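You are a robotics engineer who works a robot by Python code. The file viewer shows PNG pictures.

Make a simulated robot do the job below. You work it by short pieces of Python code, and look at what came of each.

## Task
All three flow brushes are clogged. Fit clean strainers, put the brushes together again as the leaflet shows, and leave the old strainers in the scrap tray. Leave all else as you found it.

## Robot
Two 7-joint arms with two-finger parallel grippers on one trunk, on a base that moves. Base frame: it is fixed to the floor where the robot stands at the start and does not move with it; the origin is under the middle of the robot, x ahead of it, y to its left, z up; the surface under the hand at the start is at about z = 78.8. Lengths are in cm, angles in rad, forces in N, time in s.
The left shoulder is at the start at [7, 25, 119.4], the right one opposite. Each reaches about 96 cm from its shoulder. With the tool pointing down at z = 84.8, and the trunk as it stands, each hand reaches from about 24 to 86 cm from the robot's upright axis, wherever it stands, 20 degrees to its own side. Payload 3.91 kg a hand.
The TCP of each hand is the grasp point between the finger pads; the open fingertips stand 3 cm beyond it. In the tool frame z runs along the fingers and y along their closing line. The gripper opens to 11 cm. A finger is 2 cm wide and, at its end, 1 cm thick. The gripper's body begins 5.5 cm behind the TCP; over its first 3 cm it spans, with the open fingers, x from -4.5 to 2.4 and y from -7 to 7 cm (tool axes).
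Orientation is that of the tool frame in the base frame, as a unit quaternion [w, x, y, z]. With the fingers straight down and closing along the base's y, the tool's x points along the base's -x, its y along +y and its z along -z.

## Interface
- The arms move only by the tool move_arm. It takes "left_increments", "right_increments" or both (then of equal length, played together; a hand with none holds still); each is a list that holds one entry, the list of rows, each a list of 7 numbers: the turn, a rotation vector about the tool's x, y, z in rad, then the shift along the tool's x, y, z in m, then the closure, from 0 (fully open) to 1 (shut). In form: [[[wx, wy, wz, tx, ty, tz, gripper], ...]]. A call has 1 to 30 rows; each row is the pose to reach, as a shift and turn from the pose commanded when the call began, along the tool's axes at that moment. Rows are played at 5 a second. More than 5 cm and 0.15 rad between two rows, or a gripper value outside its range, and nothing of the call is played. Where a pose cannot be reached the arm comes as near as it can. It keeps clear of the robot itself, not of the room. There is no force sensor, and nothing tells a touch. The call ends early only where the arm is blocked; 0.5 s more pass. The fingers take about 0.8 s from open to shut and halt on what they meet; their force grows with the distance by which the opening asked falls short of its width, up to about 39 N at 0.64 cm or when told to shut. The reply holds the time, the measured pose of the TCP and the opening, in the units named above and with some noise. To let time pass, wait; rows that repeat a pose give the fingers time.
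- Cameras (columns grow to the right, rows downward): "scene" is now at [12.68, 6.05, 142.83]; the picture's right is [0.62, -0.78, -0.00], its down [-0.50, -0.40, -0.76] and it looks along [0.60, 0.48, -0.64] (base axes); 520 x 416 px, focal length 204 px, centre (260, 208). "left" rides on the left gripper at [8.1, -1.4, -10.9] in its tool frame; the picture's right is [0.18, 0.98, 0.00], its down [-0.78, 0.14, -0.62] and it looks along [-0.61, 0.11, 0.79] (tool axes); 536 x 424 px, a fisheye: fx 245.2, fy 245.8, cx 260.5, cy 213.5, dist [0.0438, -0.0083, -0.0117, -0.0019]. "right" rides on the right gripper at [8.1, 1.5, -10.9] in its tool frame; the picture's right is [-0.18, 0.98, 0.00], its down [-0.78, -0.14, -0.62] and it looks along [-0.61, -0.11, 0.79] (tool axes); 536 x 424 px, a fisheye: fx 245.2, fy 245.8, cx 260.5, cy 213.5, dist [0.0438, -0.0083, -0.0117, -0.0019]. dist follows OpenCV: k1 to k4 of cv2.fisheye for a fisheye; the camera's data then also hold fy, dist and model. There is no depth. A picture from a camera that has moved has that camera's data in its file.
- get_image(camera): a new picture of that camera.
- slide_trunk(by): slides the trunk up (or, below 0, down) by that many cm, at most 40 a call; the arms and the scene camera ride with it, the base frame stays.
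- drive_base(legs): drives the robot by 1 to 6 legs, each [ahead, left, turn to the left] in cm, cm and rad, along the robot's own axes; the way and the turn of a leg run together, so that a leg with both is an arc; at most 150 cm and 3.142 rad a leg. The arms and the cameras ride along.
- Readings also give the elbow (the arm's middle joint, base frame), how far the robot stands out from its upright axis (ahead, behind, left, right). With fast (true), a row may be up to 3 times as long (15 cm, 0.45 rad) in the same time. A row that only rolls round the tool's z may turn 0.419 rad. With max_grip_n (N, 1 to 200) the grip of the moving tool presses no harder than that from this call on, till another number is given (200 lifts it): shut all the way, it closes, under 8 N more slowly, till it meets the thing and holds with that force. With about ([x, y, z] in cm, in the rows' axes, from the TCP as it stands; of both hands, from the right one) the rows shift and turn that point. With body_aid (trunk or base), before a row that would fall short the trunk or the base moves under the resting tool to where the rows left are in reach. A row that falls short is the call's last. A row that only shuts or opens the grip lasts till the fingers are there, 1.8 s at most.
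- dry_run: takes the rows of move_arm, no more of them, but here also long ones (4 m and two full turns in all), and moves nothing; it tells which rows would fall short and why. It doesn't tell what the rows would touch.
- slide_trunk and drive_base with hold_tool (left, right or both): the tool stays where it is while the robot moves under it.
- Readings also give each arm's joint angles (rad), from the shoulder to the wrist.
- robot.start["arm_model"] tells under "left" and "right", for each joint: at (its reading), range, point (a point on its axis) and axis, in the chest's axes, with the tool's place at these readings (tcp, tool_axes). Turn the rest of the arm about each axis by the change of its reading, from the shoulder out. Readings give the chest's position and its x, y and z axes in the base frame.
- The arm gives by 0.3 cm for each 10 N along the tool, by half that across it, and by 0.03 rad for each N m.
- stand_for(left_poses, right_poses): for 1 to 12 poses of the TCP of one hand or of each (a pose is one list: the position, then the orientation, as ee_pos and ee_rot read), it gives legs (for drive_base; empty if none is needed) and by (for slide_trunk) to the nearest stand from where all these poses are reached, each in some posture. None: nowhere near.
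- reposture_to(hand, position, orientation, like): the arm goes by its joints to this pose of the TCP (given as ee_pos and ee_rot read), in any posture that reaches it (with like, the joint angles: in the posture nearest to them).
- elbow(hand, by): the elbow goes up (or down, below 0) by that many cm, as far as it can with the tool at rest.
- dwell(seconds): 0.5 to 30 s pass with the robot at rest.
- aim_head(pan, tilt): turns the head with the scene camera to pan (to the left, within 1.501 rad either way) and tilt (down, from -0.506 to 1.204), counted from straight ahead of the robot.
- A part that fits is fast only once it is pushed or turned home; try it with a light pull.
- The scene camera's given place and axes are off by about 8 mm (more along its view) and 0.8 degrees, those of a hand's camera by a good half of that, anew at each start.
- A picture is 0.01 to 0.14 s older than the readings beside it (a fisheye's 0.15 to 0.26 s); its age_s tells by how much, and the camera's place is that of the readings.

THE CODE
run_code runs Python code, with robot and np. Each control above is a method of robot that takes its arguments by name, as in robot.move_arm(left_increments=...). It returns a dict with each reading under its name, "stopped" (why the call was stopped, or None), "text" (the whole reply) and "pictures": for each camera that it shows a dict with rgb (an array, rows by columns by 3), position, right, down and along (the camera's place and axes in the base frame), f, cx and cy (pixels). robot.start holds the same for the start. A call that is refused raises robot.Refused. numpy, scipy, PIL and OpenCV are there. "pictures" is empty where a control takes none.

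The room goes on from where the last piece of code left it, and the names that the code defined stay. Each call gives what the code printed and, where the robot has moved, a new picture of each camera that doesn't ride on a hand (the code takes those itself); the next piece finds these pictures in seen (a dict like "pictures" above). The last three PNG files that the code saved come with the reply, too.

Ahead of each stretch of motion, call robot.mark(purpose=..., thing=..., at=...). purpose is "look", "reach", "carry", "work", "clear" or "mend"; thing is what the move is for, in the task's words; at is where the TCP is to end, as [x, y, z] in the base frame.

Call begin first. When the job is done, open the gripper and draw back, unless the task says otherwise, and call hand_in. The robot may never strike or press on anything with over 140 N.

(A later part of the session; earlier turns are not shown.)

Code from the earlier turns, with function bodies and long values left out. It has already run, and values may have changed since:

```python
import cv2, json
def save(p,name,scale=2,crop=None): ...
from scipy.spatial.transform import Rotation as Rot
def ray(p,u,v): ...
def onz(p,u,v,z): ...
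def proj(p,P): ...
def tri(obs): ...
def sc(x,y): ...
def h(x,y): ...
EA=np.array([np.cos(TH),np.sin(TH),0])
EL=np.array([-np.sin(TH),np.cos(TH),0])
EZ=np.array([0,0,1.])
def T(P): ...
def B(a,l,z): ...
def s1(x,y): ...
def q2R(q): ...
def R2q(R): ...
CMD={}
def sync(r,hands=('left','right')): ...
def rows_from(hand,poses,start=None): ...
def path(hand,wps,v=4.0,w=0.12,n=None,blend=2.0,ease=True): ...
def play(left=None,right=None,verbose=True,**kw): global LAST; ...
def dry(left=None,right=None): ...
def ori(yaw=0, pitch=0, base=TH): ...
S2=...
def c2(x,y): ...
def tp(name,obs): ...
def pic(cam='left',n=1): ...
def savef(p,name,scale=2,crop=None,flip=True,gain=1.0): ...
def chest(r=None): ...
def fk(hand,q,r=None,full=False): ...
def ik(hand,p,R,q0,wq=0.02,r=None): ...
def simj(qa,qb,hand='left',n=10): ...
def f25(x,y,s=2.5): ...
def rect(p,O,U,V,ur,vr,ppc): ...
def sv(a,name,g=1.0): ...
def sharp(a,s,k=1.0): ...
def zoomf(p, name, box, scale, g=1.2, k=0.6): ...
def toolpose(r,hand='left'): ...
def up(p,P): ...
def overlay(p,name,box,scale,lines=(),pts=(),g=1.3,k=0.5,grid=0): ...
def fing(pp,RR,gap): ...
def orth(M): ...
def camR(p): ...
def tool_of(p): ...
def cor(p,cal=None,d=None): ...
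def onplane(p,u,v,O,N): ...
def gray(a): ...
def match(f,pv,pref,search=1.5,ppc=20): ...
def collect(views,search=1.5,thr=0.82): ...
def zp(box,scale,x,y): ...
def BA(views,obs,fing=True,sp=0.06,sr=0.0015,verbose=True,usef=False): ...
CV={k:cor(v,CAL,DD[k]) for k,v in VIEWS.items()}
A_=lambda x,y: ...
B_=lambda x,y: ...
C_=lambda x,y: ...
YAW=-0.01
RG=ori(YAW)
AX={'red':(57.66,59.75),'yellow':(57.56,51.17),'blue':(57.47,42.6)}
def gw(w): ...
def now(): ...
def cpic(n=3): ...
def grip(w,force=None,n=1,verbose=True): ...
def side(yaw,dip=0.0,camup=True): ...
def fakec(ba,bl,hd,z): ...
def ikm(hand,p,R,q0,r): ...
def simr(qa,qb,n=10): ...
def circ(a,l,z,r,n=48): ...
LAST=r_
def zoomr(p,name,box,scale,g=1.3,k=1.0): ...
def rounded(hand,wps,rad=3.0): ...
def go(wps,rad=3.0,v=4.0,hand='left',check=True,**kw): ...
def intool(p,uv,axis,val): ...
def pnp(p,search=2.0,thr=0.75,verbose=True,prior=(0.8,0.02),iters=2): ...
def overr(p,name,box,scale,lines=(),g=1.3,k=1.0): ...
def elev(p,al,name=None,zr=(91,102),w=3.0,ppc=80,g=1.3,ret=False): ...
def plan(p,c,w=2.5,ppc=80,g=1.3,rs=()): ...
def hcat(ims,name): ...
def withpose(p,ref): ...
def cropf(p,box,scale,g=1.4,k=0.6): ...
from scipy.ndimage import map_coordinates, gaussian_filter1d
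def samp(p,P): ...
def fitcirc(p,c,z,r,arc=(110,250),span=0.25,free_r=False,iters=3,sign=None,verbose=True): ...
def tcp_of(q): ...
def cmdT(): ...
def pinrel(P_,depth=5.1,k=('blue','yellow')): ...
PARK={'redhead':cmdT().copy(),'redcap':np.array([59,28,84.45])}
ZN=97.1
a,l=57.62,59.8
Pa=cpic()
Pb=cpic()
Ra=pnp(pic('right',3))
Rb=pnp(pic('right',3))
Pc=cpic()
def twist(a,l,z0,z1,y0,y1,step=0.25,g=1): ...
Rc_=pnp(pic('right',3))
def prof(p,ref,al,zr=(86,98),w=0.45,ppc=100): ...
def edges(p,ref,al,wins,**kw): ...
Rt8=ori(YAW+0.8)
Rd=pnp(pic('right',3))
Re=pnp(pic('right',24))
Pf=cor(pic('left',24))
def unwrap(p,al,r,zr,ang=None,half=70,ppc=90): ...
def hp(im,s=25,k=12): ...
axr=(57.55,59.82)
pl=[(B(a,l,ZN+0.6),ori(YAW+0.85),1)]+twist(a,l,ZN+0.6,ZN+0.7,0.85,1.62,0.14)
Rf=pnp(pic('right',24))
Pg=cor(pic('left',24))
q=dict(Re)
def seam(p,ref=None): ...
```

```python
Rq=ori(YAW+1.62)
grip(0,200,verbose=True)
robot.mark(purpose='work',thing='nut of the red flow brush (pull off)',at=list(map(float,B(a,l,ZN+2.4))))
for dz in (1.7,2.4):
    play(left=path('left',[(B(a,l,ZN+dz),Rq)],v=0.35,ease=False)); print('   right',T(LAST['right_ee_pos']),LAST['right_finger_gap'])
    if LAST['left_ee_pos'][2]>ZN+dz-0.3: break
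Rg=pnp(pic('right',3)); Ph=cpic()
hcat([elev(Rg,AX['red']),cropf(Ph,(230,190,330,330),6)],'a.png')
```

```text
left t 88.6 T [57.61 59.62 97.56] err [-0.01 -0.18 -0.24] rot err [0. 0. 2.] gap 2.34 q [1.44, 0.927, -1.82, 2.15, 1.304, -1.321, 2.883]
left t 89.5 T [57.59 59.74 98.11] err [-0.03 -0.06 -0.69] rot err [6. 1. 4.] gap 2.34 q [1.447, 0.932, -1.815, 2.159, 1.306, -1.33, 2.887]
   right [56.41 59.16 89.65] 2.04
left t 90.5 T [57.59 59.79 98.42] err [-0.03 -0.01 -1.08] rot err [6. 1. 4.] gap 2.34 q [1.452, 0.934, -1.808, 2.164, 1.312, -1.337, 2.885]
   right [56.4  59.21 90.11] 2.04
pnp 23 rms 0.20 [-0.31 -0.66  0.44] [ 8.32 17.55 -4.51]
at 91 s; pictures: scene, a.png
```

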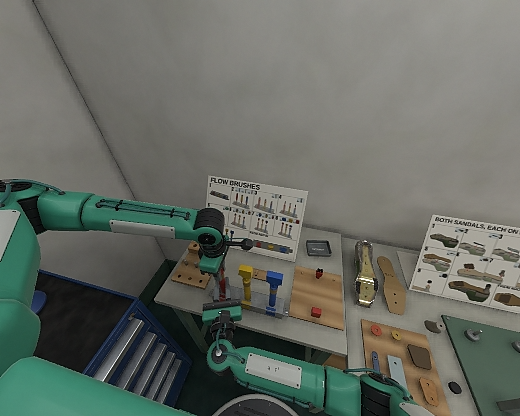

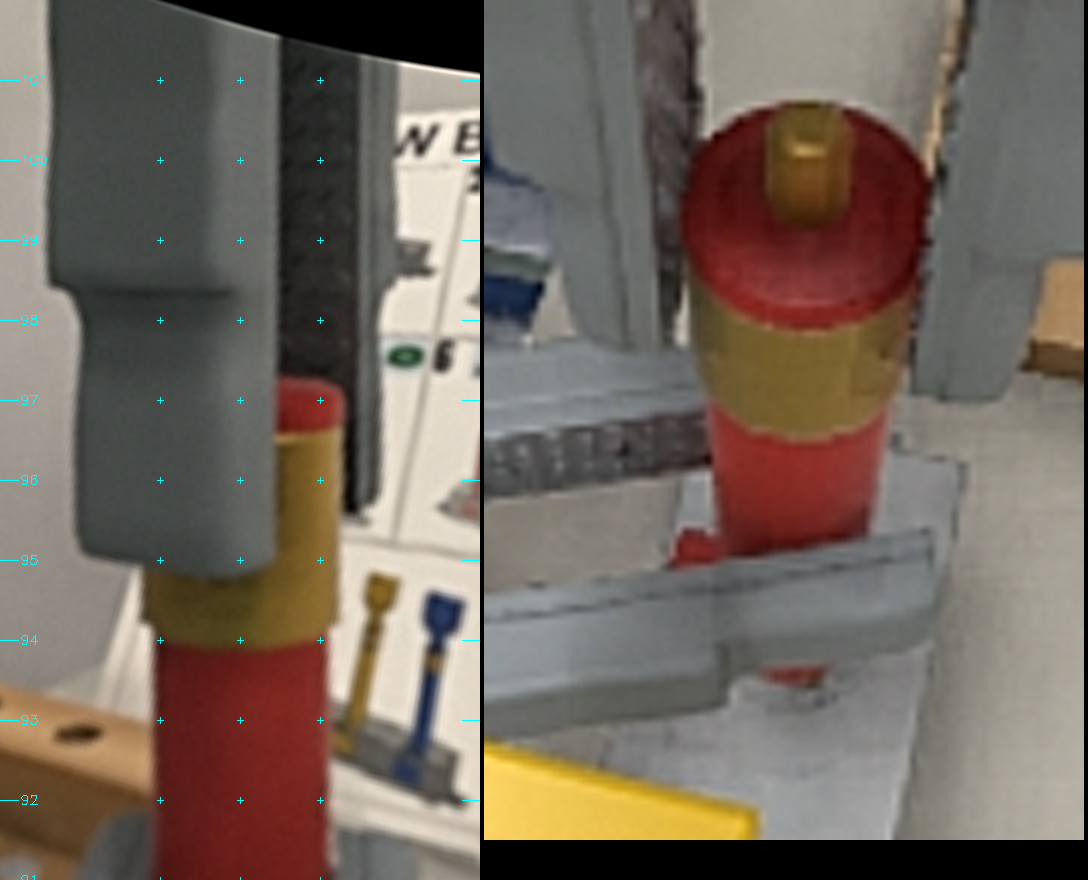

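```python
Ph=cor(pic('left',16))
play(left=path('left',[(B(a,l,ZN+0.3),Rq)],v=0.8,ease=False)); print('   right',T(LAST['right_ee_pos']),LAST['right_finger_gap'])
def hp2(p,box,scale,k=25,s=2.0):
    g=np.asarray(p['rgb'],np.float32)[::-1,::-1][box[1]:box[3],box[0]:box[2]].sum(2); b=cv2.GaussianBlur(g,(0,0),s)
    o=cv2.resize(128+k*100*(g-b)/b,None,fx=scale,fy=scale,interpolation=cv2.INTER_CUBIC); return np.dstack([np.clip(o,0,255).astype(np.uint8)]*3)
hcat([hp2(p_,(260,205,310,270),10) for p_ in (Pf,Pg,Ph)],'a.png')
hcat([cropf(Ph,(255,280,310,320),16,1.5,0.8)],'b.png')
hcat([hp2(p_,(260,205,310,270),10) for p_ in (Pa,Pb,Pc)],'c.png')
```

```text
left t 91.6 T [57.76 59.66 97.65] err [ 0.14 -0.14  0.25] rot err [-1. -2.  2.] gap 2.32 q [1.452, 0.922, -1.829, 2.145, 1.309, -1.319, 2.883]
   right [56.5  59.26 89.21] 2.04
at 92 s; pictures: scene, a.png, b.png, c.png
```

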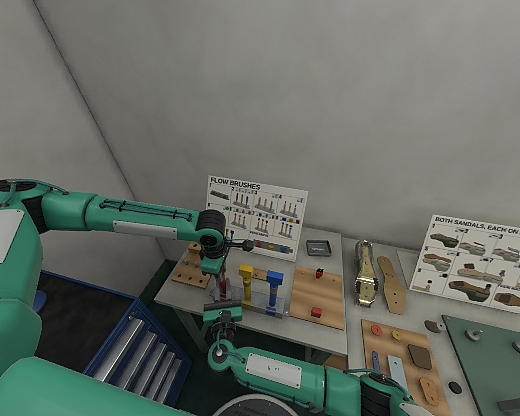

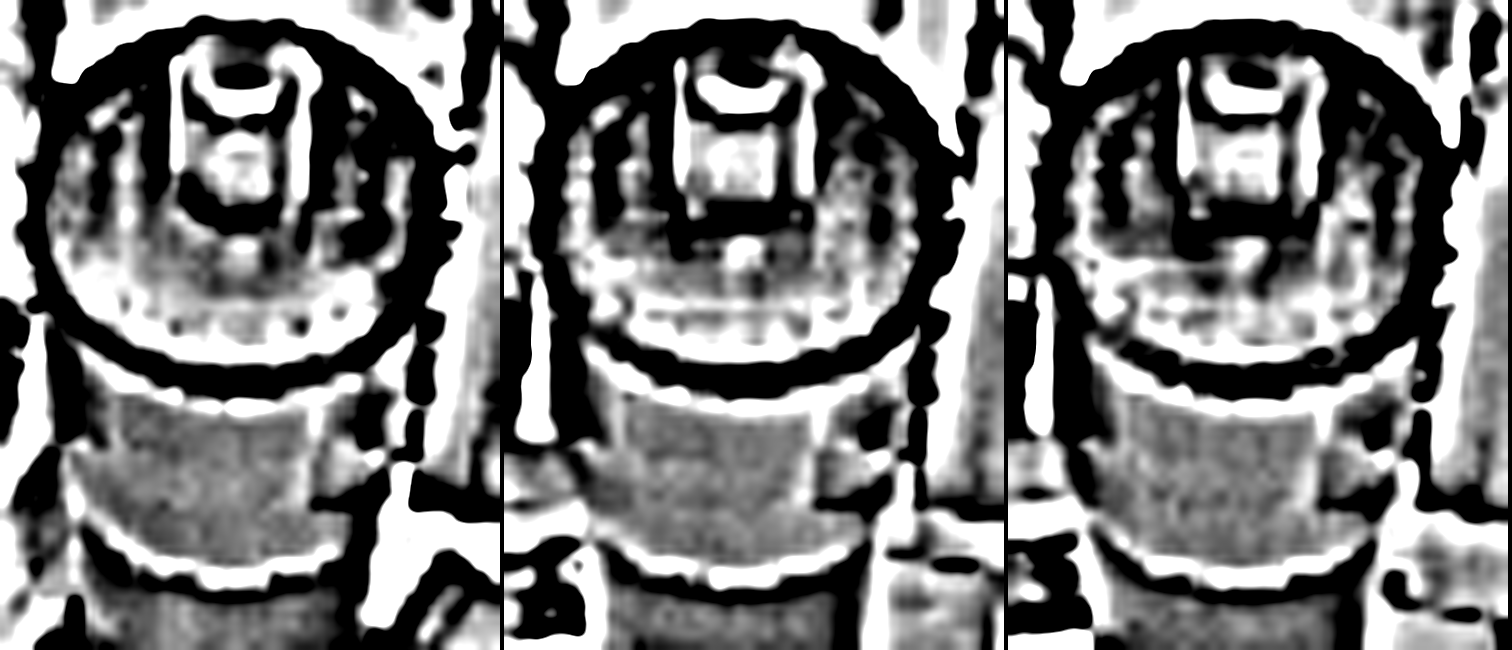

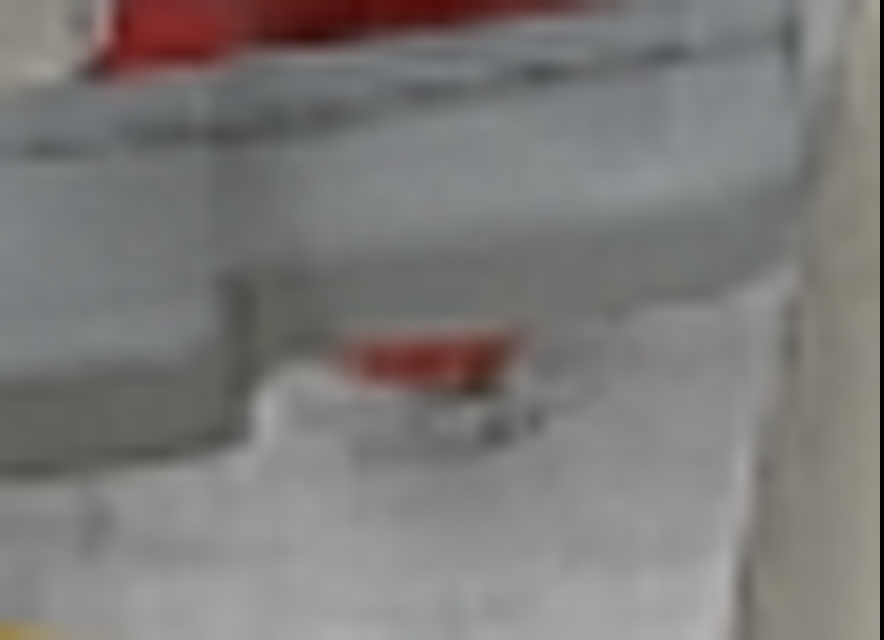

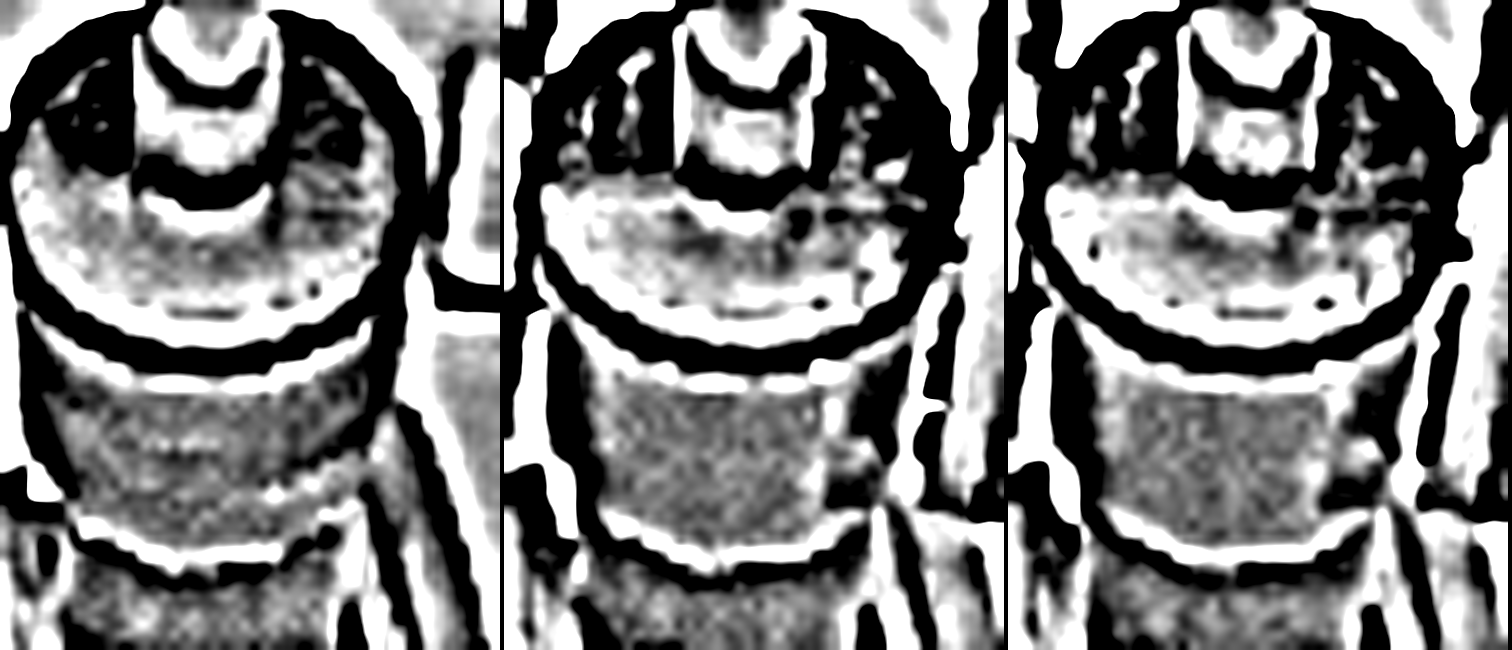

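```python
a,l=57.58,59.83
ZN=97.2
pl=[(CMD['left'][0],Rq,gw(3.6))]*2+[(B(a,l,ZN),Rq,gw(3.6))]+twist(a,l,ZN,ZN,1.62,-1.6,0.4,gw(3.6)); d=dry(left=pl)
assert 'every row' in d['text']
play(left=pl); grip(0,200)
Rh=pic('right',6); e0=edges(Rh,Ra,AX['red'],[(92.6,94.0)]); print('edge',np.round(e0,3).tolist())
pl=twist(a,l,ZN,ZN+0.15,-1.6,0.0,0.25); play(left=pl); print('   right',T(LAST['right_ee_pos']),LAST['right_finger_gap'],LAST['right_ee_rot'])
Ri=pnp(pic('right',6)); print('edge',np.round(edges(Ri,Ra,AX['red'],[(92.6,94.0)]),3).tolist())
Ph=cpic()
hcat([elev(Ri,AX['red']),cropf(Ph,(230,190,330,330),6)],'a.png')
```

```text
left hand would fall short: row 12 (row 12: joint 6, 7 at its end (1 is at the shoulder); short by 0.1 cm and 2.583 rad; another posture of the arm reaches the last pose; with body_aid the robot looks for a place from which the rows are in reach)
Traceback (most recent call last):
  File "code52", line 5, in <module>
    assert 'every row' in d['text']
           ^^^^^^^^^^^^^^^^^^^^^^^^
AssertionError
at 92 s; pictures: scene
```

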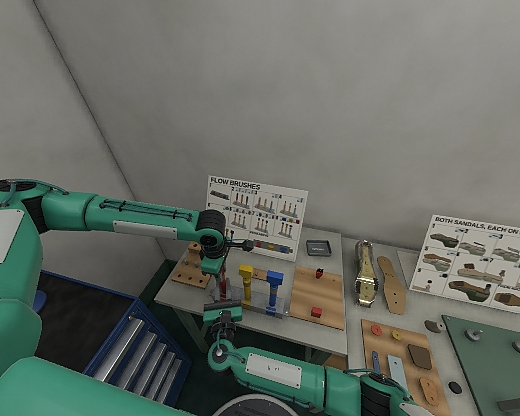

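```python
def rows_from(hand,poses,start=None):
    p0,R0_=start or CMD[hand]; out=[]; prev=np.zeros(3)
    for p,R,g in poses:
        rv=Rot.from_matrix(R0_.T@R).as_rotvec(); n=np.linalg.norm(rv)
        if n>1e-6:
            cands=[rv+rv/n*2*np.pi*k for k in (-1,0,1)]; rv=min(cands,key=lambda c:np.linalg.norm(c-prev))
        prev=rv
        out.append([*map(float,rv),*map(float,R0_.T@(p-p0)/100),float(np.clip(g,0,1))])
    return out
pl=[(CMD['left'][0],Rq,gw(3.6))]*2+[(B(a,l,ZN),Rq,gw(3.6))]+twist(a,l,ZN,ZN,1.62,-1.6,0.4,gw(3.6)); d=dry(left=pl)
assert 'every row' in d['text']
play(left=pl); grip(0,200)
Rh=pic('right',6); e0=edges(Rh,Ra,AX['red'],[(92.6,94.0)]); print('edge',np.round(e0,3).tolist())
pl=twist(a,l,ZN,ZN+0.15,-1.6,0.0,0.14); play(left=pl); print('   right',T(LAST['right_ee_pos']),LAST['right_finger_gap'],LAST['right_ee_rot'])
Ri=pnp(pic('right',6)); print('edge',np.round(edges(Ri,Ra,AX['red'],[(92.6,94.0)]),3).tolist())
Ph=cpic()
hcat([elev(Ri,AX['red']),cropf(Ph,(230,190,330,330),6)],'a.png')
```

```text
every row is in reach
left t 94.7 T [57.55 59.73 97.34] err [-0.03 -0.1   0.14] rot err [ 4. -1.  1.] gap 3.61 q [1.635, 0.878, -2.063, 2.147, 1.358, -1.18, -0.302]
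left t 95.2 T [57.58 59.68 97.36] err [ 0.   -0.15  0.16] rot err [-3. -0.  3.] gap 2.33 q [1.635, 0.878, -2.063, 2.152, 1.346, -1.18, -0.293]
edge [93.461]
left t 98.0 T [57.71 59.75 97.29] err [ 0.13 -0.08 -0.06] rot err [ 5. -5. -6.] gap 2.33 q [1.553, 0.911, -1.946, 2.157, 1.332, -1.251, 1.29]
   right [56.44 59.18 89.11] 2.04 [-0.25, 0.658, 0.251, 0.665]
pnp 20 rms 0.64 [-0.22 -0.71  0.64] [ 7.55 21.23 -2.74]
edge [93.023]
at 98 s; pictures: scene, a.png
```

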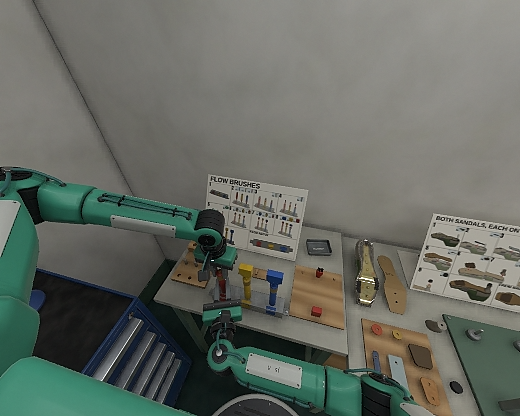

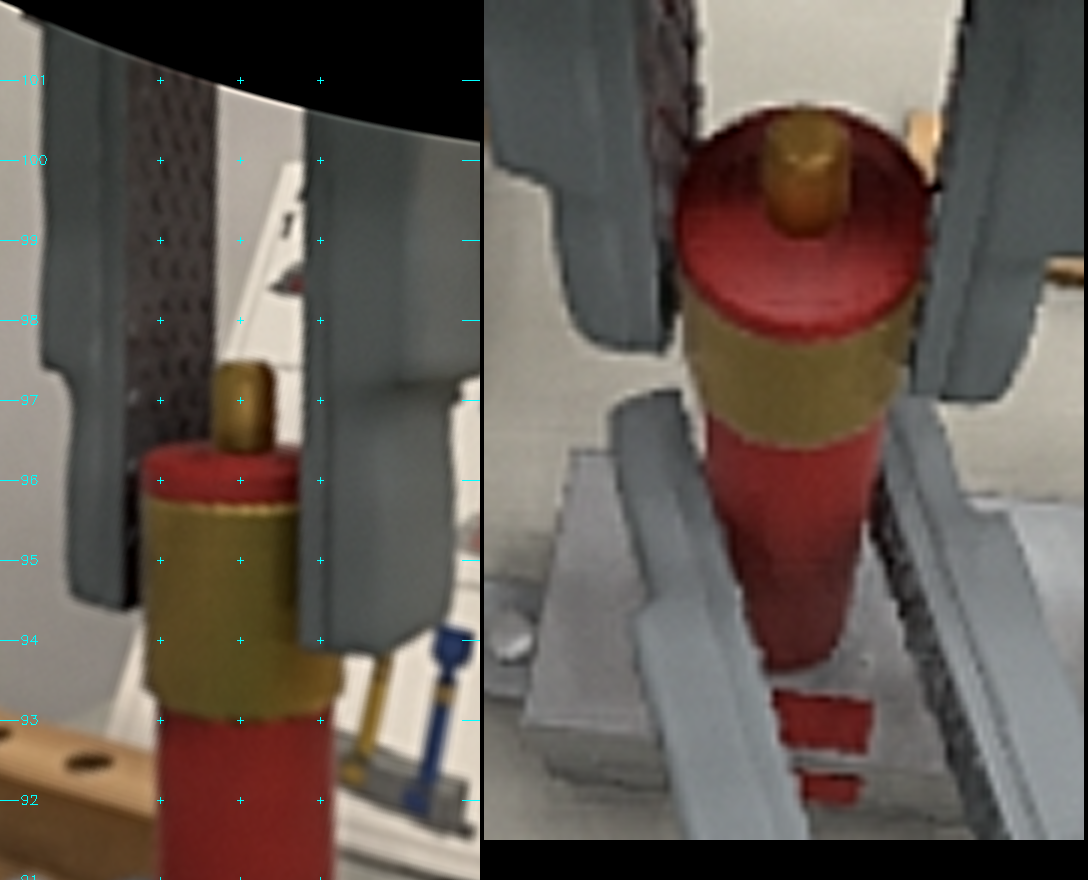

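```python
robot.mark(purpose='work',thing='nut of the red flow brush (turn loose and lift)',at=list(map(float,B(a,l,ZN+1.1))))
play(left=path('left',[(B(a,l,ZN+1.1),RG)],v=0.35,ease=False)); print('   right',T(LAST['right_ee_pos']))
if LAST['left_ee_pos'][2]<ZN+0.85:
    for y0 in (0,0.4,0.8,1.2):
        play(left=twist(a,l,ZN+1.1,ZN+1.1,y0,y0+0.4,0.14)); print('   right',T(LAST['right_ee_pos']),LAST['right_ee_rot'],np.round(edges(pic('right',3),Ra,AX['red'],[(92.6,93.6)]),3).tolist())
        if LAST['left_ee_pos'][2]>ZN+0.95: break
Ri=pnp(pic('right',6)); Ph=cpic()
hcat([elev(Ri,AX['red']),cropf(Ph,(230,190,330,330),6)],'a.png')
```

```text
left t 98.8 T [57.6  59.78 97.65] err [ 0.02 -0.05 -0.65] rot err [ 3. -6. -8.] gap 2.33 q [1.553, 0.911, -1.951, 2.159, 1.326, -1.248, 1.297]
   right [56.24 59.22 89.65]
left t 100.0 T [57.59 59.83 97.61] err [ 0.01 -0.   -0.69] rot err [ 4.  1. -0.] gap 2.33 q [1.553, 0.916, -1.937, 2.162, 1.339, -1.26, 1.682]
   right [56.29 59.26 89.46] [-0.249, 0.657, 0.25, 0.666] [93.037]
left t 101.0 T [57.57 59.8  97.66] err [-0.01 -0.03 -0.64] rot err [ 5.  3. -3.] gap 2.33 q [1.517, 0.923, -1.894, 2.161, 1.332, -1.283, 2.08]
   right [56.3  59.22 89.49] [-0.251, 0.658, 0.248, 0.666] [93.041]
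left t 101.9 T [57.59 59.81 97.73] err [ 0.01 -0.02 -0.57] rot err [ 6.  3. -4.] gap 2.33 q [1.492, 0.93, -1.871, 2.162, 1.316, -1.293, 2.478]
   right [56.32 59.14 89.51] [-0.251, 0.659, 0.249, 0.664] [93.047]
left t 102.9 T [57.62 59.77 97.71] err [ 0.04 -0.06 -0.59] rot err [ 3. -2. -5.] gap 2.33 q [1.466, 0.925, -1.85, 2.157, 1.302, -1.309, 2.882]
   right [56.35 59.12 89.47] [-0.25, 0.659, 0.247, 0.665] [93.066]
pnp 23 rms 0.62 [-0.21 -0.61  0.55] [ 5.37 12.21 -2.48]
at 103 s; pictures: scene, a.png
```

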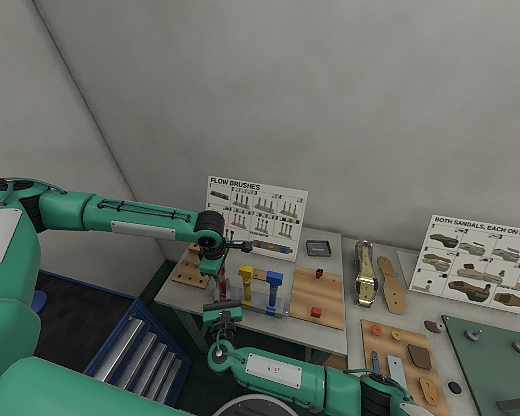

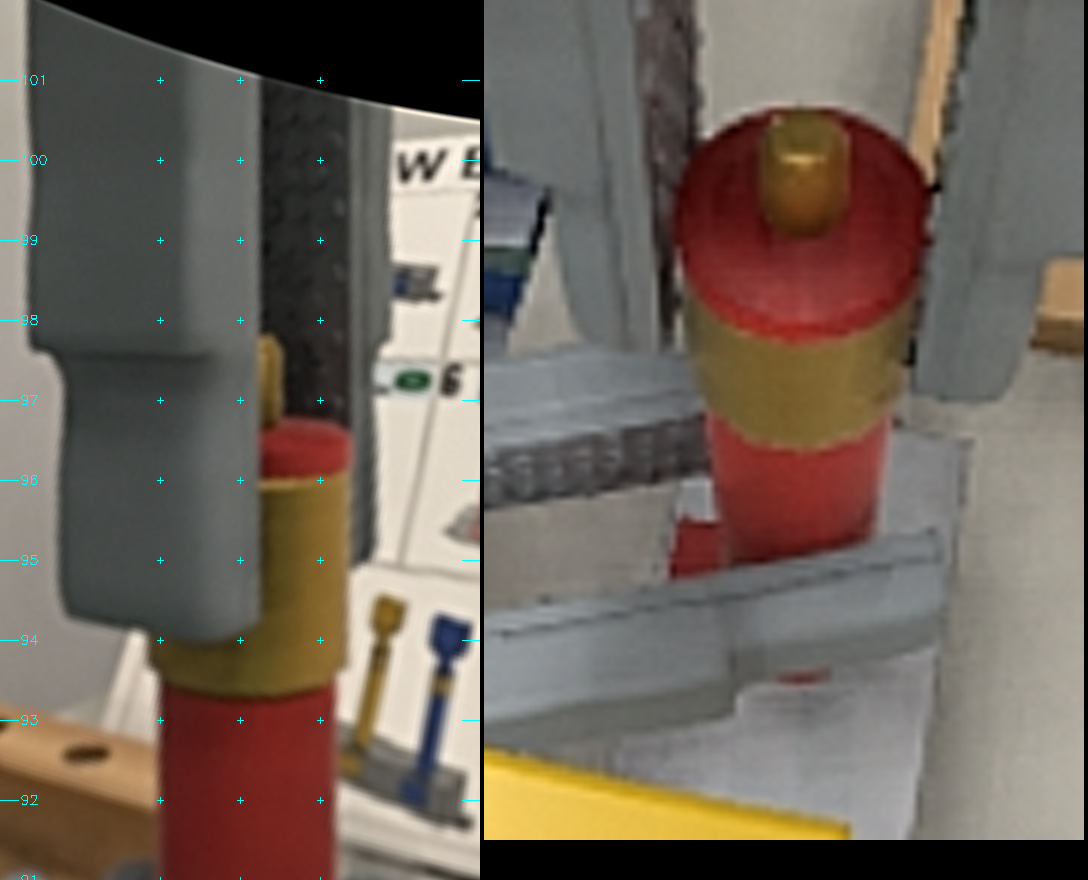

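```python
Rj=pic('right',40)
for nm,p_ in (('0',Ra),('46',Re),('93',Rf),('93 pulled',Rg),('276',Rj)):
    sm=seam(p_)[0]; e=edges(p_,Ra,(57.5,59.85),[(92.6,93.5)],w=0.25)[0]; print(nm,'seam %.3f nut %.3f diff %.3f'%(sm,e,e-sm))
ims=[]
for p_ in (Rf,Rj):
    q=dict(Ra); q['rgb']=p_['rgb']; ims.append(elev(q,AX['red'],zr=(86.5,98),w=1.8,ppc=100,g=2.0))
hcat(ims,'a.png')
```

```text
0 seam 88.050 nut 93.027 diff 4.977
46 seam 88.080 nut 93.055 diff 4.975
93 seam 88.061 nut 93.070 diff 5.010
93 pulled seam 88.084 nut 93.115 diff 5.031
276 seam 88.046 nut 93.093 diff 5.046
at 103 s; pictures: a.png
```

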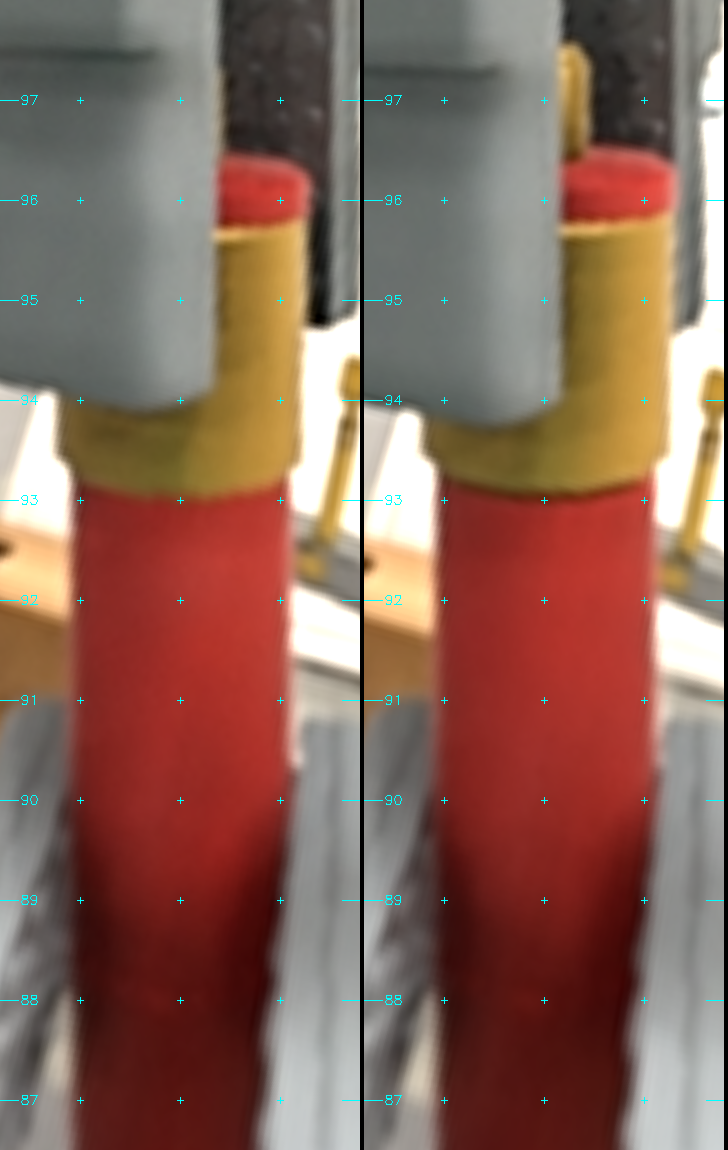

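```python
Y0=-4.1; Y1=1.6
Rq=ori(YAW+1.6)
pl=[(B(a,l,ZN+0.2),Rq,1)]+[(B(a,l,ZN+0.2),Rq,gw(3.6))]*2+twist(a,l,ZN+0.2,ZN+0.2,Y1,Y0,0.41,gw(3.6)); d=dry(left=pl)
assert 'every row' in d['text']
play(left=pl); grip(0,200)
play(left=[(B(a,l,ZN+0.9),ori(YAW+Y0),1)]*2)
ys=np.linspace(Y0,Y1,5); tot=4.82
for y0,y1 in zip(ys[:-1],ys[1:]):
    play(left=twist(a,l,ZN+0.9,ZN+0.9,y0,y1,0.36)); tot+=y1-y0
    print('   total %.2f'%tot,'right',T(LAST['right_ee_pos']),np.round(edges(pic('right',3),Ra,(57.5,59.85),[(92.6,93.9)],w=0.25),3).tolist())
    if LAST['left_ee_pos'][2]>ZN+0.8: break
Ri=pnp(pic('right',6)); Ph=cpic()
hcat([elev(Ri,AX['red']),cropf(Ph,(230,190,330,330),6)],'a.png')
```

```text
every row is in reach
left t 106.9 T [57.53 59.64 97.34] err [-0.05 -0.19 -0.06] rot err [ 1. -4.  4.] gap 3.64 q [1.778, 0.82, -2.225, 2.152, 1.405, -1.08, -2.78]
left t 107.4 T [57.55 59.68 97.37] err [-0.03 -0.15 -0.03] rot err [-1. -4. -2.] gap 2.41 q [1.778, 0.824, -2.225, 2.152, 1.407, -1.08, -2.775]
left t 107.9 T [57.67 59.75 97.59] err [ 0.09 -0.08 -0.51] rot err [ 3. -5. -2.] gap 2.41 q [1.782, 0.826, -2.224, 2.159, 1.403, -1.084, -2.77]
left t 109.2 T [57.61 59.66 97.7 ] err [ 0.03 -0.17 -0.4 ] rot err [-4.  0. -0.] gap 2.41 q [1.71, 0.86, -2.143, 2.157, 1.375, -1.129, -1.363]
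   total 6.25 right [56.32 59.24 89.42] [93.126]
left t 110.6 T [57.81 59.77 97.68] err [ 0.23 -0.06 -0.42] rot err [ 0.  0. -4.] gap 2.41 q [1.662, 0.88, -2.073, 2.155, 1.368, -1.18, 0.056]
   total 7.67 right [56.47 59.23 89.51] [93.256]
left t 111.9 T [57.63 59.72 97.84] err [ 0.05 -0.11 -0.26] rot err [ 2.  0. -4.] gap 2.41 q [1.59, 0.902, -1.981, 2.159, 1.351, -1.237, 1.47]
   total 9.09 right [56.44 59.21 89.54] [93.206]
left t 113.2 T [57.58 59.69 97.85] err [ 0.   -0.14 -0.25] rot err [ 6.  1. -6.] gap 2.41 q [1.503, 0.922, -1.881, 2.161, 1.316, -1.292, 2.889]
   total 10.52 right [56.54 59.13 89.41] [93.23]
pnp 22 rms 0.22 [-0.41 -0.54  0.52] [ 1.08 13.62 -7.08]
at 113 s; pictures: scene, a.png
```

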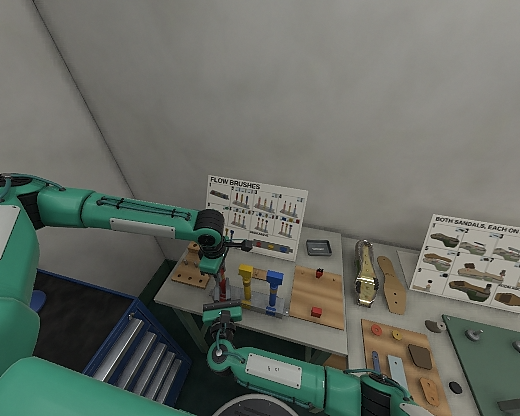

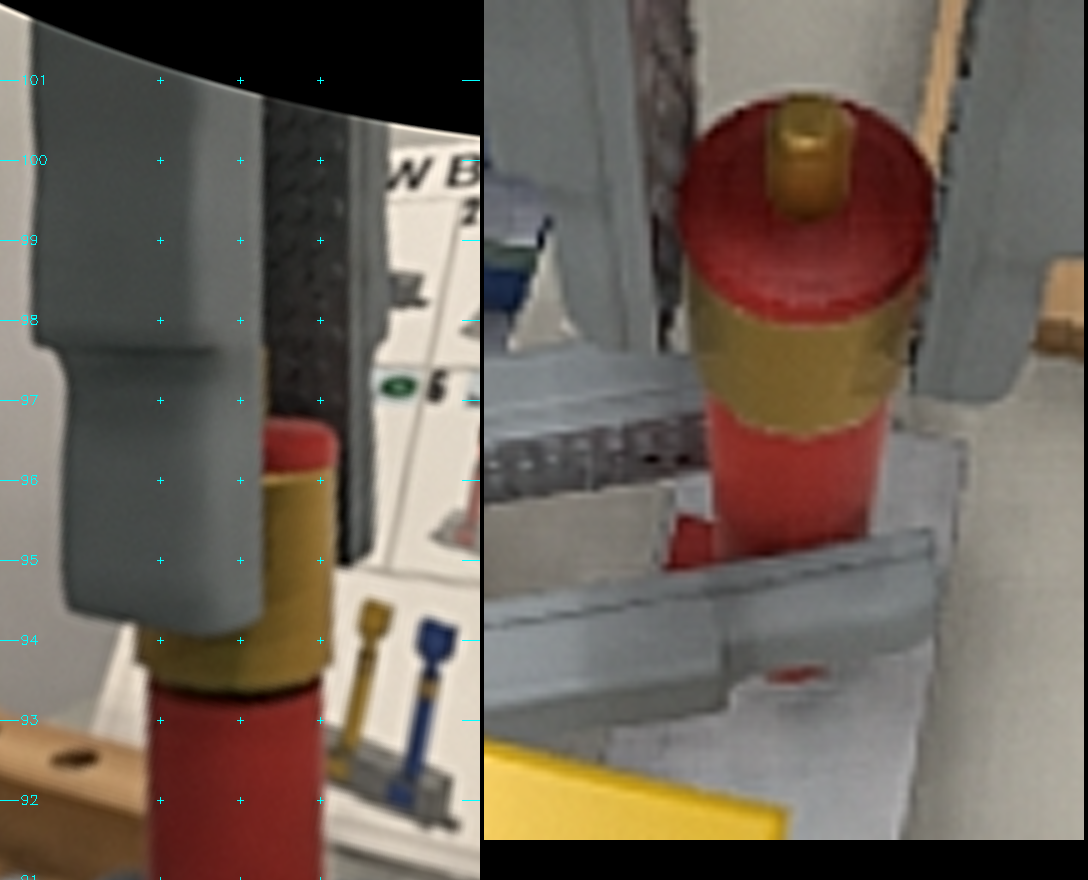

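```python
def nutstroke(zg,tot,segs=4,lift=0.8):
    Rq=CMD['left'][1]
    pl=[(B(a,l,zg),Rq,1)]+[(B(a,l,zg),Rq,gw(3.6))]*2+twist(a,l,zg,zg,Y1,Y0,0.41,gw(3.6))
    play(left=pl,verbose=False); grip(0,200)
    play(left=[(B(a,l,zg+lift),ori(YAW+Y0),1)],verbose=False)
    ys=np.linspace(Y0,Y1,segs+1); free=False
    for y0,y1 in zip(ys[:-1],ys[1:]):
        play(left=twist(a,l,zg+lift,zg+lift,y0,y1,0.36)); tot+=y1-y0
        print('   total %.2f yaw %.2f'%(tot,y1),'right',T(LAST['right_ee_pos']))
        if LAST['left_ee_pos'][2]>zg+lift-0.13 and LAST['right_ee_pos'][2]<89.33: free=True; break
    return tot,y1,free
tot,yw,free=nutstroke(ZN+0.3,tot)
Ri=pnp(pic('right',6)); Ph=cpic()
hcat([elev(Ri,AX['red']),cropf(Ph,(230,190,330,330),6)],'a.png')
```

```text
left t 118.6 T [57.52 59.69 97.55] err [-0.06 -0.14  0.05] rot err [ 3. -5.  2.] gap 2.39 q [1.735, 0.838, -2.18, 2.155, 1.381, -1.112, -2.772]
left t 120.5 T [57.51 59.76 97.99] err [-0.07 -0.07 -0.31] rot err [-3. -3. -3.] gap 2.39 q [1.695, 0.873, -2.105, 2.162, 1.384, -1.161, -1.367]
   total 11.95 yaw -2.67 right [56.43 59.32 89.45]
left t 121.6 T [57.55 59.78 97.95] err [-0.03 -0.05 -0.35] rot err [-4. -3. -2.] gap 2.38 q [1.62, 0.897, -2.019, 2.164, 1.351, -1.213, 0.051]
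   total 13.37 yaw -1.25 right [56.41 59.35 89.47]
left t 122.9 T [57.56 59.8  97.98] err [-0.02 -0.03 -0.32] rot err [ 2.  0. -4.] gap 2.37 q [1.552, 0.916, -1.932, 2.162, 1.342, -1.264, 1.464]
   total 14.80 yaw 0.17 right [56.4  59.34 89.44]
left t 124.0 T [57.5  59.82 98.  ] err [-0.08 -0.01 -0.3 ] rot err [10.  0. -1.] gap 2.37 q [1.463, 0.932, -1.838, 2.164, 1.3, -1.314, 2.88]
   total 16.22 yaw 1.60 right [56.39 59.32 89.42]
pnp 22 rms 0.21 [-0.39 -0.62  0.5 ] [ 4.99 16.5  -6.92]
at 124 s; pictures: scene, a.png
```

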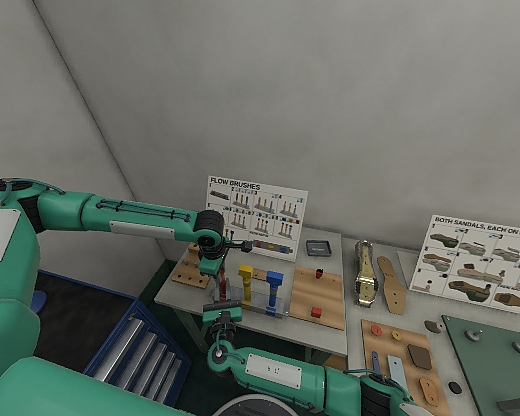

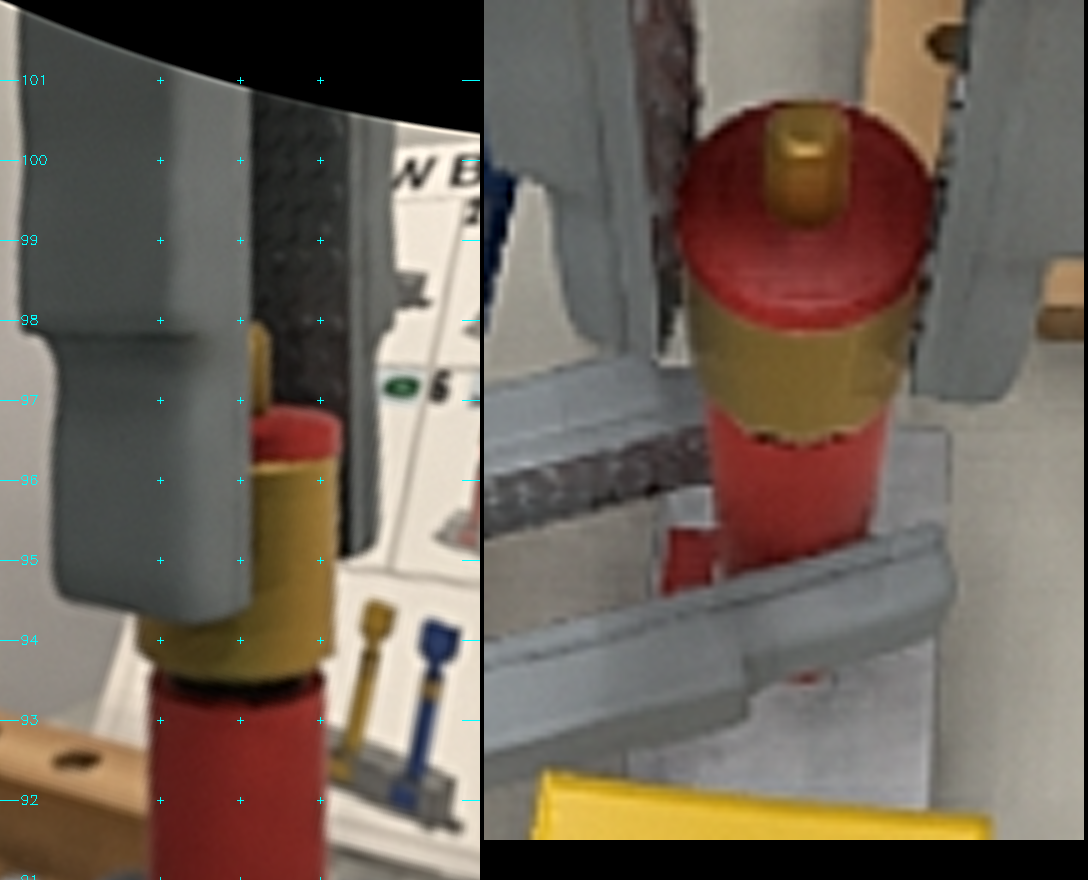

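```python
g=robot.get_image(camera='left'); p1=cor(g['pictures']['left']); print(g['text'],g['taken'],p1['age_s'])
print(Rot.from_matrix(CMD['left'][1].T@tool_of(p1)[1]).as_rotvec()*1000, Rot.from_matrix(CMD['left'][1].T@tool_of(Ph)[1]).as_rotvec()*1000)
hcat([cropf(p_,(200,190,360,330),3.2) for p_ in (Pg,Ph,p1)],'a.png')
```

```text
taken  0.218
[ 9.14  1.7  -2.64] [ 9.14  1.7  -2.64]
at 124 s; pictures: a.png
```

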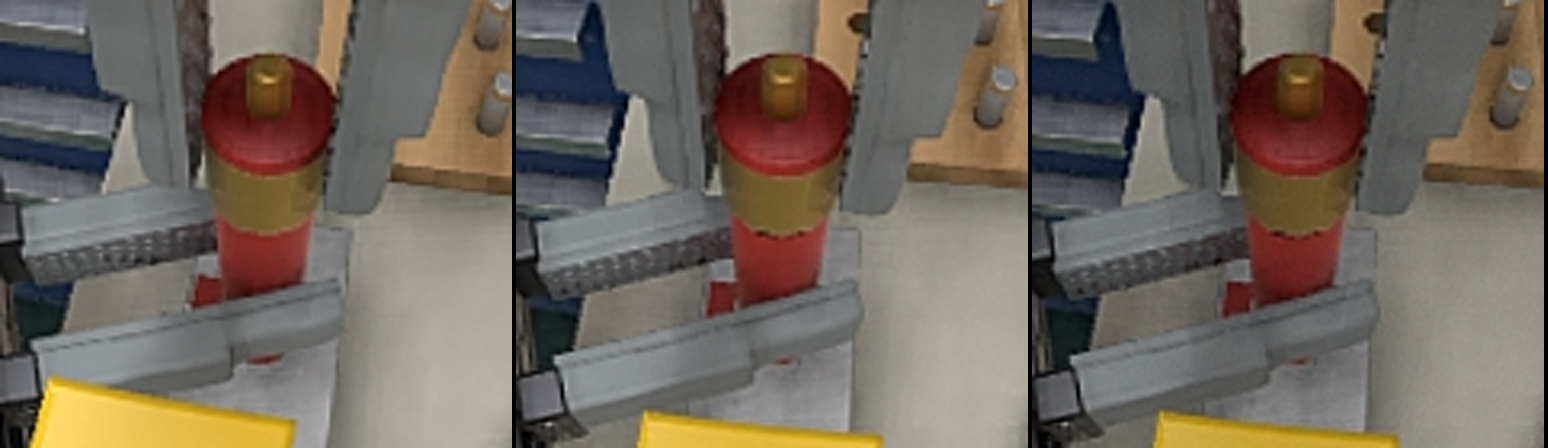

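```python
def settle():
    global LAST
    r=robot.dwell(seconds=0.5); LAST=r; return r
tot,yw,free=nutstroke(ZN+0.4,tot); print(free)
settle(); Ri=pnp(pic('right',6)); Ph=cpic()
hcat([elev(Ri,AX['red']),cropf(Ph,(230,190,330,330),6)],'a.png')
```

```text
left t 128.6 T [57.46 59.76 97.66] err [-0.12 -0.07  0.06] rot err [ 3. -5. -0.] gap 2.33 q [1.773, 0.833, -2.21, 2.161, 1.401, -1.096, -2.775]
left t 130.4 T [57.55 59.63 98.11] err [-0.03 -0.2  -0.29] rot err [-2. -5. -3.] gap 2.33 q [1.709, 0.864, -2.126, 2.157, 1.393, -1.147, -1.368]
   total 17.65 yaw -2.67 right [56.35 59.29 89.47]
left t 131.7 T [57.53 59.64 98.1 ] err [-0.05 -0.19 -0.3 ] rot err [-4. -3. -4.] gap 2.33 q [1.641, 0.89, -2.039, 2.164, 1.361, -1.203, 0.056]
   total 19.07 yaw -1.25 right [56.41 59.19 89.51]
left t 132.9 T [57.47 59.81 98.37] err [-0.11 -0.02 -0.03] rot err [ 1.  2. -2.] gap 2.33 q [1.58, 0.909, -1.96, 2.161, 1.353, -1.253, 1.461]
   total 20.50 yaw 0.17 right [56.44 59.24 89.2 ]
True
pnp 19 rms 0.18 [-0.3  -0.64  0.52] [ 6.33 16.36 -6.35]
at 133 s; pictures: scene, a.png
```

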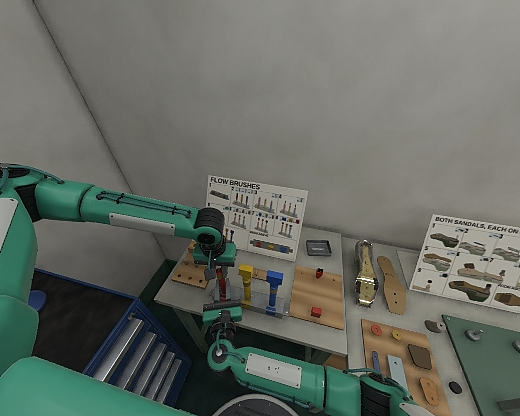

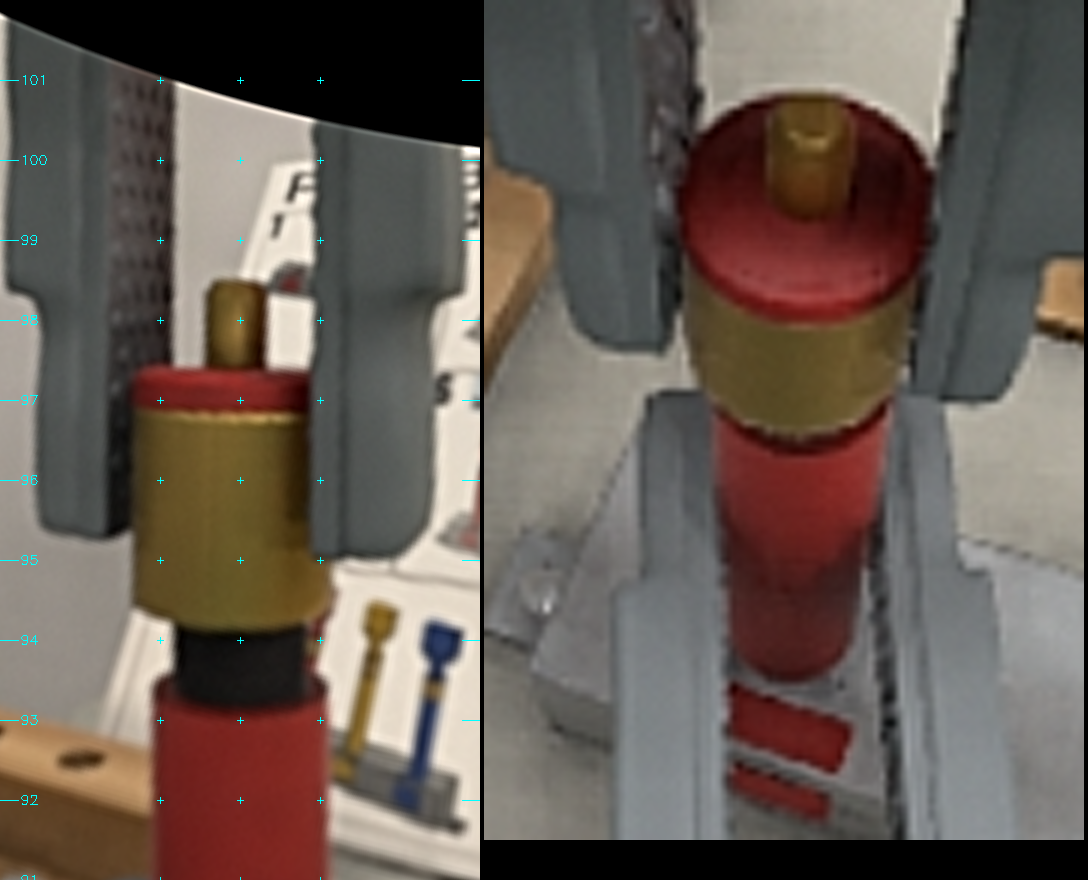

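```python
NUTP={'red':(59.0,21.8),'yellow':(63.3,21.8),'blue':(67.6,21.8)}
robot.mark(purpose='carry',thing='nut of the red flow brush',at=list(map(float,B(*NUTP['red'],84.7))))
go([(B(a,l,101),ori(YAW+0.1),None,1.0),(B(a,l,103.0),RG,None,1.5)],rad=0)
settle(); Ri=pnp(pic('right',8)); Ph=cpic(6)
hcat([elev(Ri,AX['red'],zr=(92,101),ppc=110,w=2.2,g=1.6),cropf(Ph,(240,200,320,320),8)],'a.png')
```

```text
left t 134.8 T [ 57.56  59.8  102.97] err [-0.02 -0.03 -0.03] rot err [-3.  8. -4.] gap 2.33 q [1.656, 0.932, -1.911, 2.196, 1.454, -1.326, 1.271]
   elbow [ 45.28  93.19 131.55]
pnp 22 rms 0.21 [-0.32 -0.62  0.48] [ 7.3  15.53 -7.02]
at 135 s; pictures: scene, a.png
```

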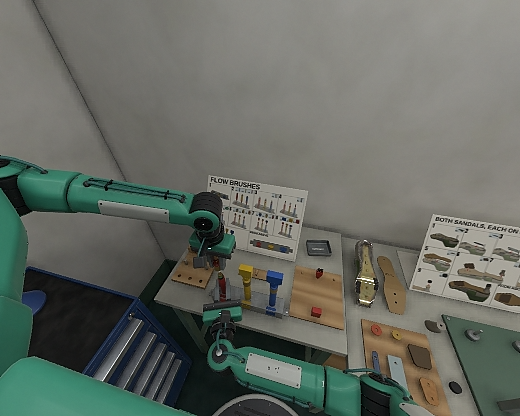

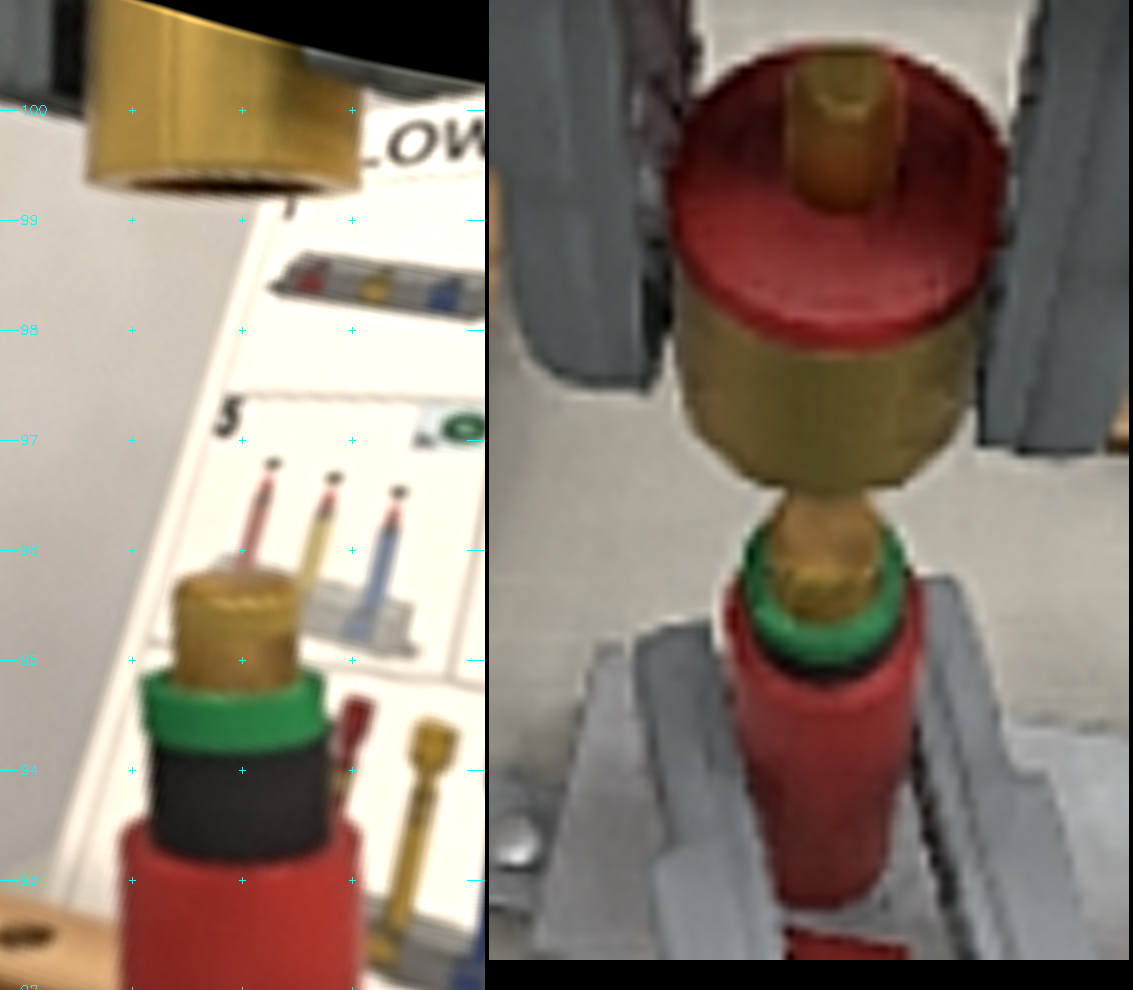

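```python
pa,pl_=NUTP['red']
go([(B(65,56,103.3),RG),(B(65,35,101),RG),(B(pa+0.3,pl_+0.5,93),RG),(B(pa,pl_,86),RG),(B(pa,pl_,84.45),RG,None,1.0)],rad=[4,4,3,0])
grip(3.7); PARK['rednut']=cmdT().copy(); settle(); Pb=cpic()
robot.mark(purpose='reach',thing='seal ring of the red flow brush',at=list(map(float,B(a,l,97.5))))
go([(B(pa,pl_,90),RG,None,2.5),(B(pa+1,pl_+2,96),RG),(B(65,35,102),RG),(B(65,56,103),RG),(B(a,l,103),RG,gw(2.8)),(B(a,l,99.8),RG,None,2.0)],rad=[0,3,4,4,1.5])
settle(); Ri=pnp(pic('right',6)); Ph=cpic(4)
hcat([elev(Ri,AX['red'],zr=(92,101),ppc=110,w=2.8,g=1.6),cropf(Ph,(240,200,320,320),8)],'a.png'); savef(Pb,'b.png',2,gain=1.3)
```

```text
left t 138.8 T [59.12 21.59 84.53] err [ 0.12 -0.21  0.08] rot err [ 0. -2. -4.] gap 2.33 q [1.293, -0.122, -1.963, 1.354, 1.356, -1.171, 1.576]
   elbow [ 57.22  55.35 118.41]
left t 140.0 T [59.21 21.66 84.45] err [ 0.21 -0.14  0.  ] rot err [ 2.  0. -4.] gap 3.7 q [1.292, -0.12, -1.965, 1.353, 1.356, -1.169, 1.573]
left t 144.9 T [57.46 59.85 99.94] err [-0.12  0.02  0.14] rot err [4. 1. 0.] gap 2.82 q [1.621, 0.916, -1.965, 2.182, 1.388, -1.264, 1.286]
   elbow [ 45.6   92.87 130.6 ]
pnp 19 rms 0.19 [-0.3  -0.66  0.52] [ 6.34 16.43 -6.06]
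at 145 s; pictures: scene, a.png, b.png
```

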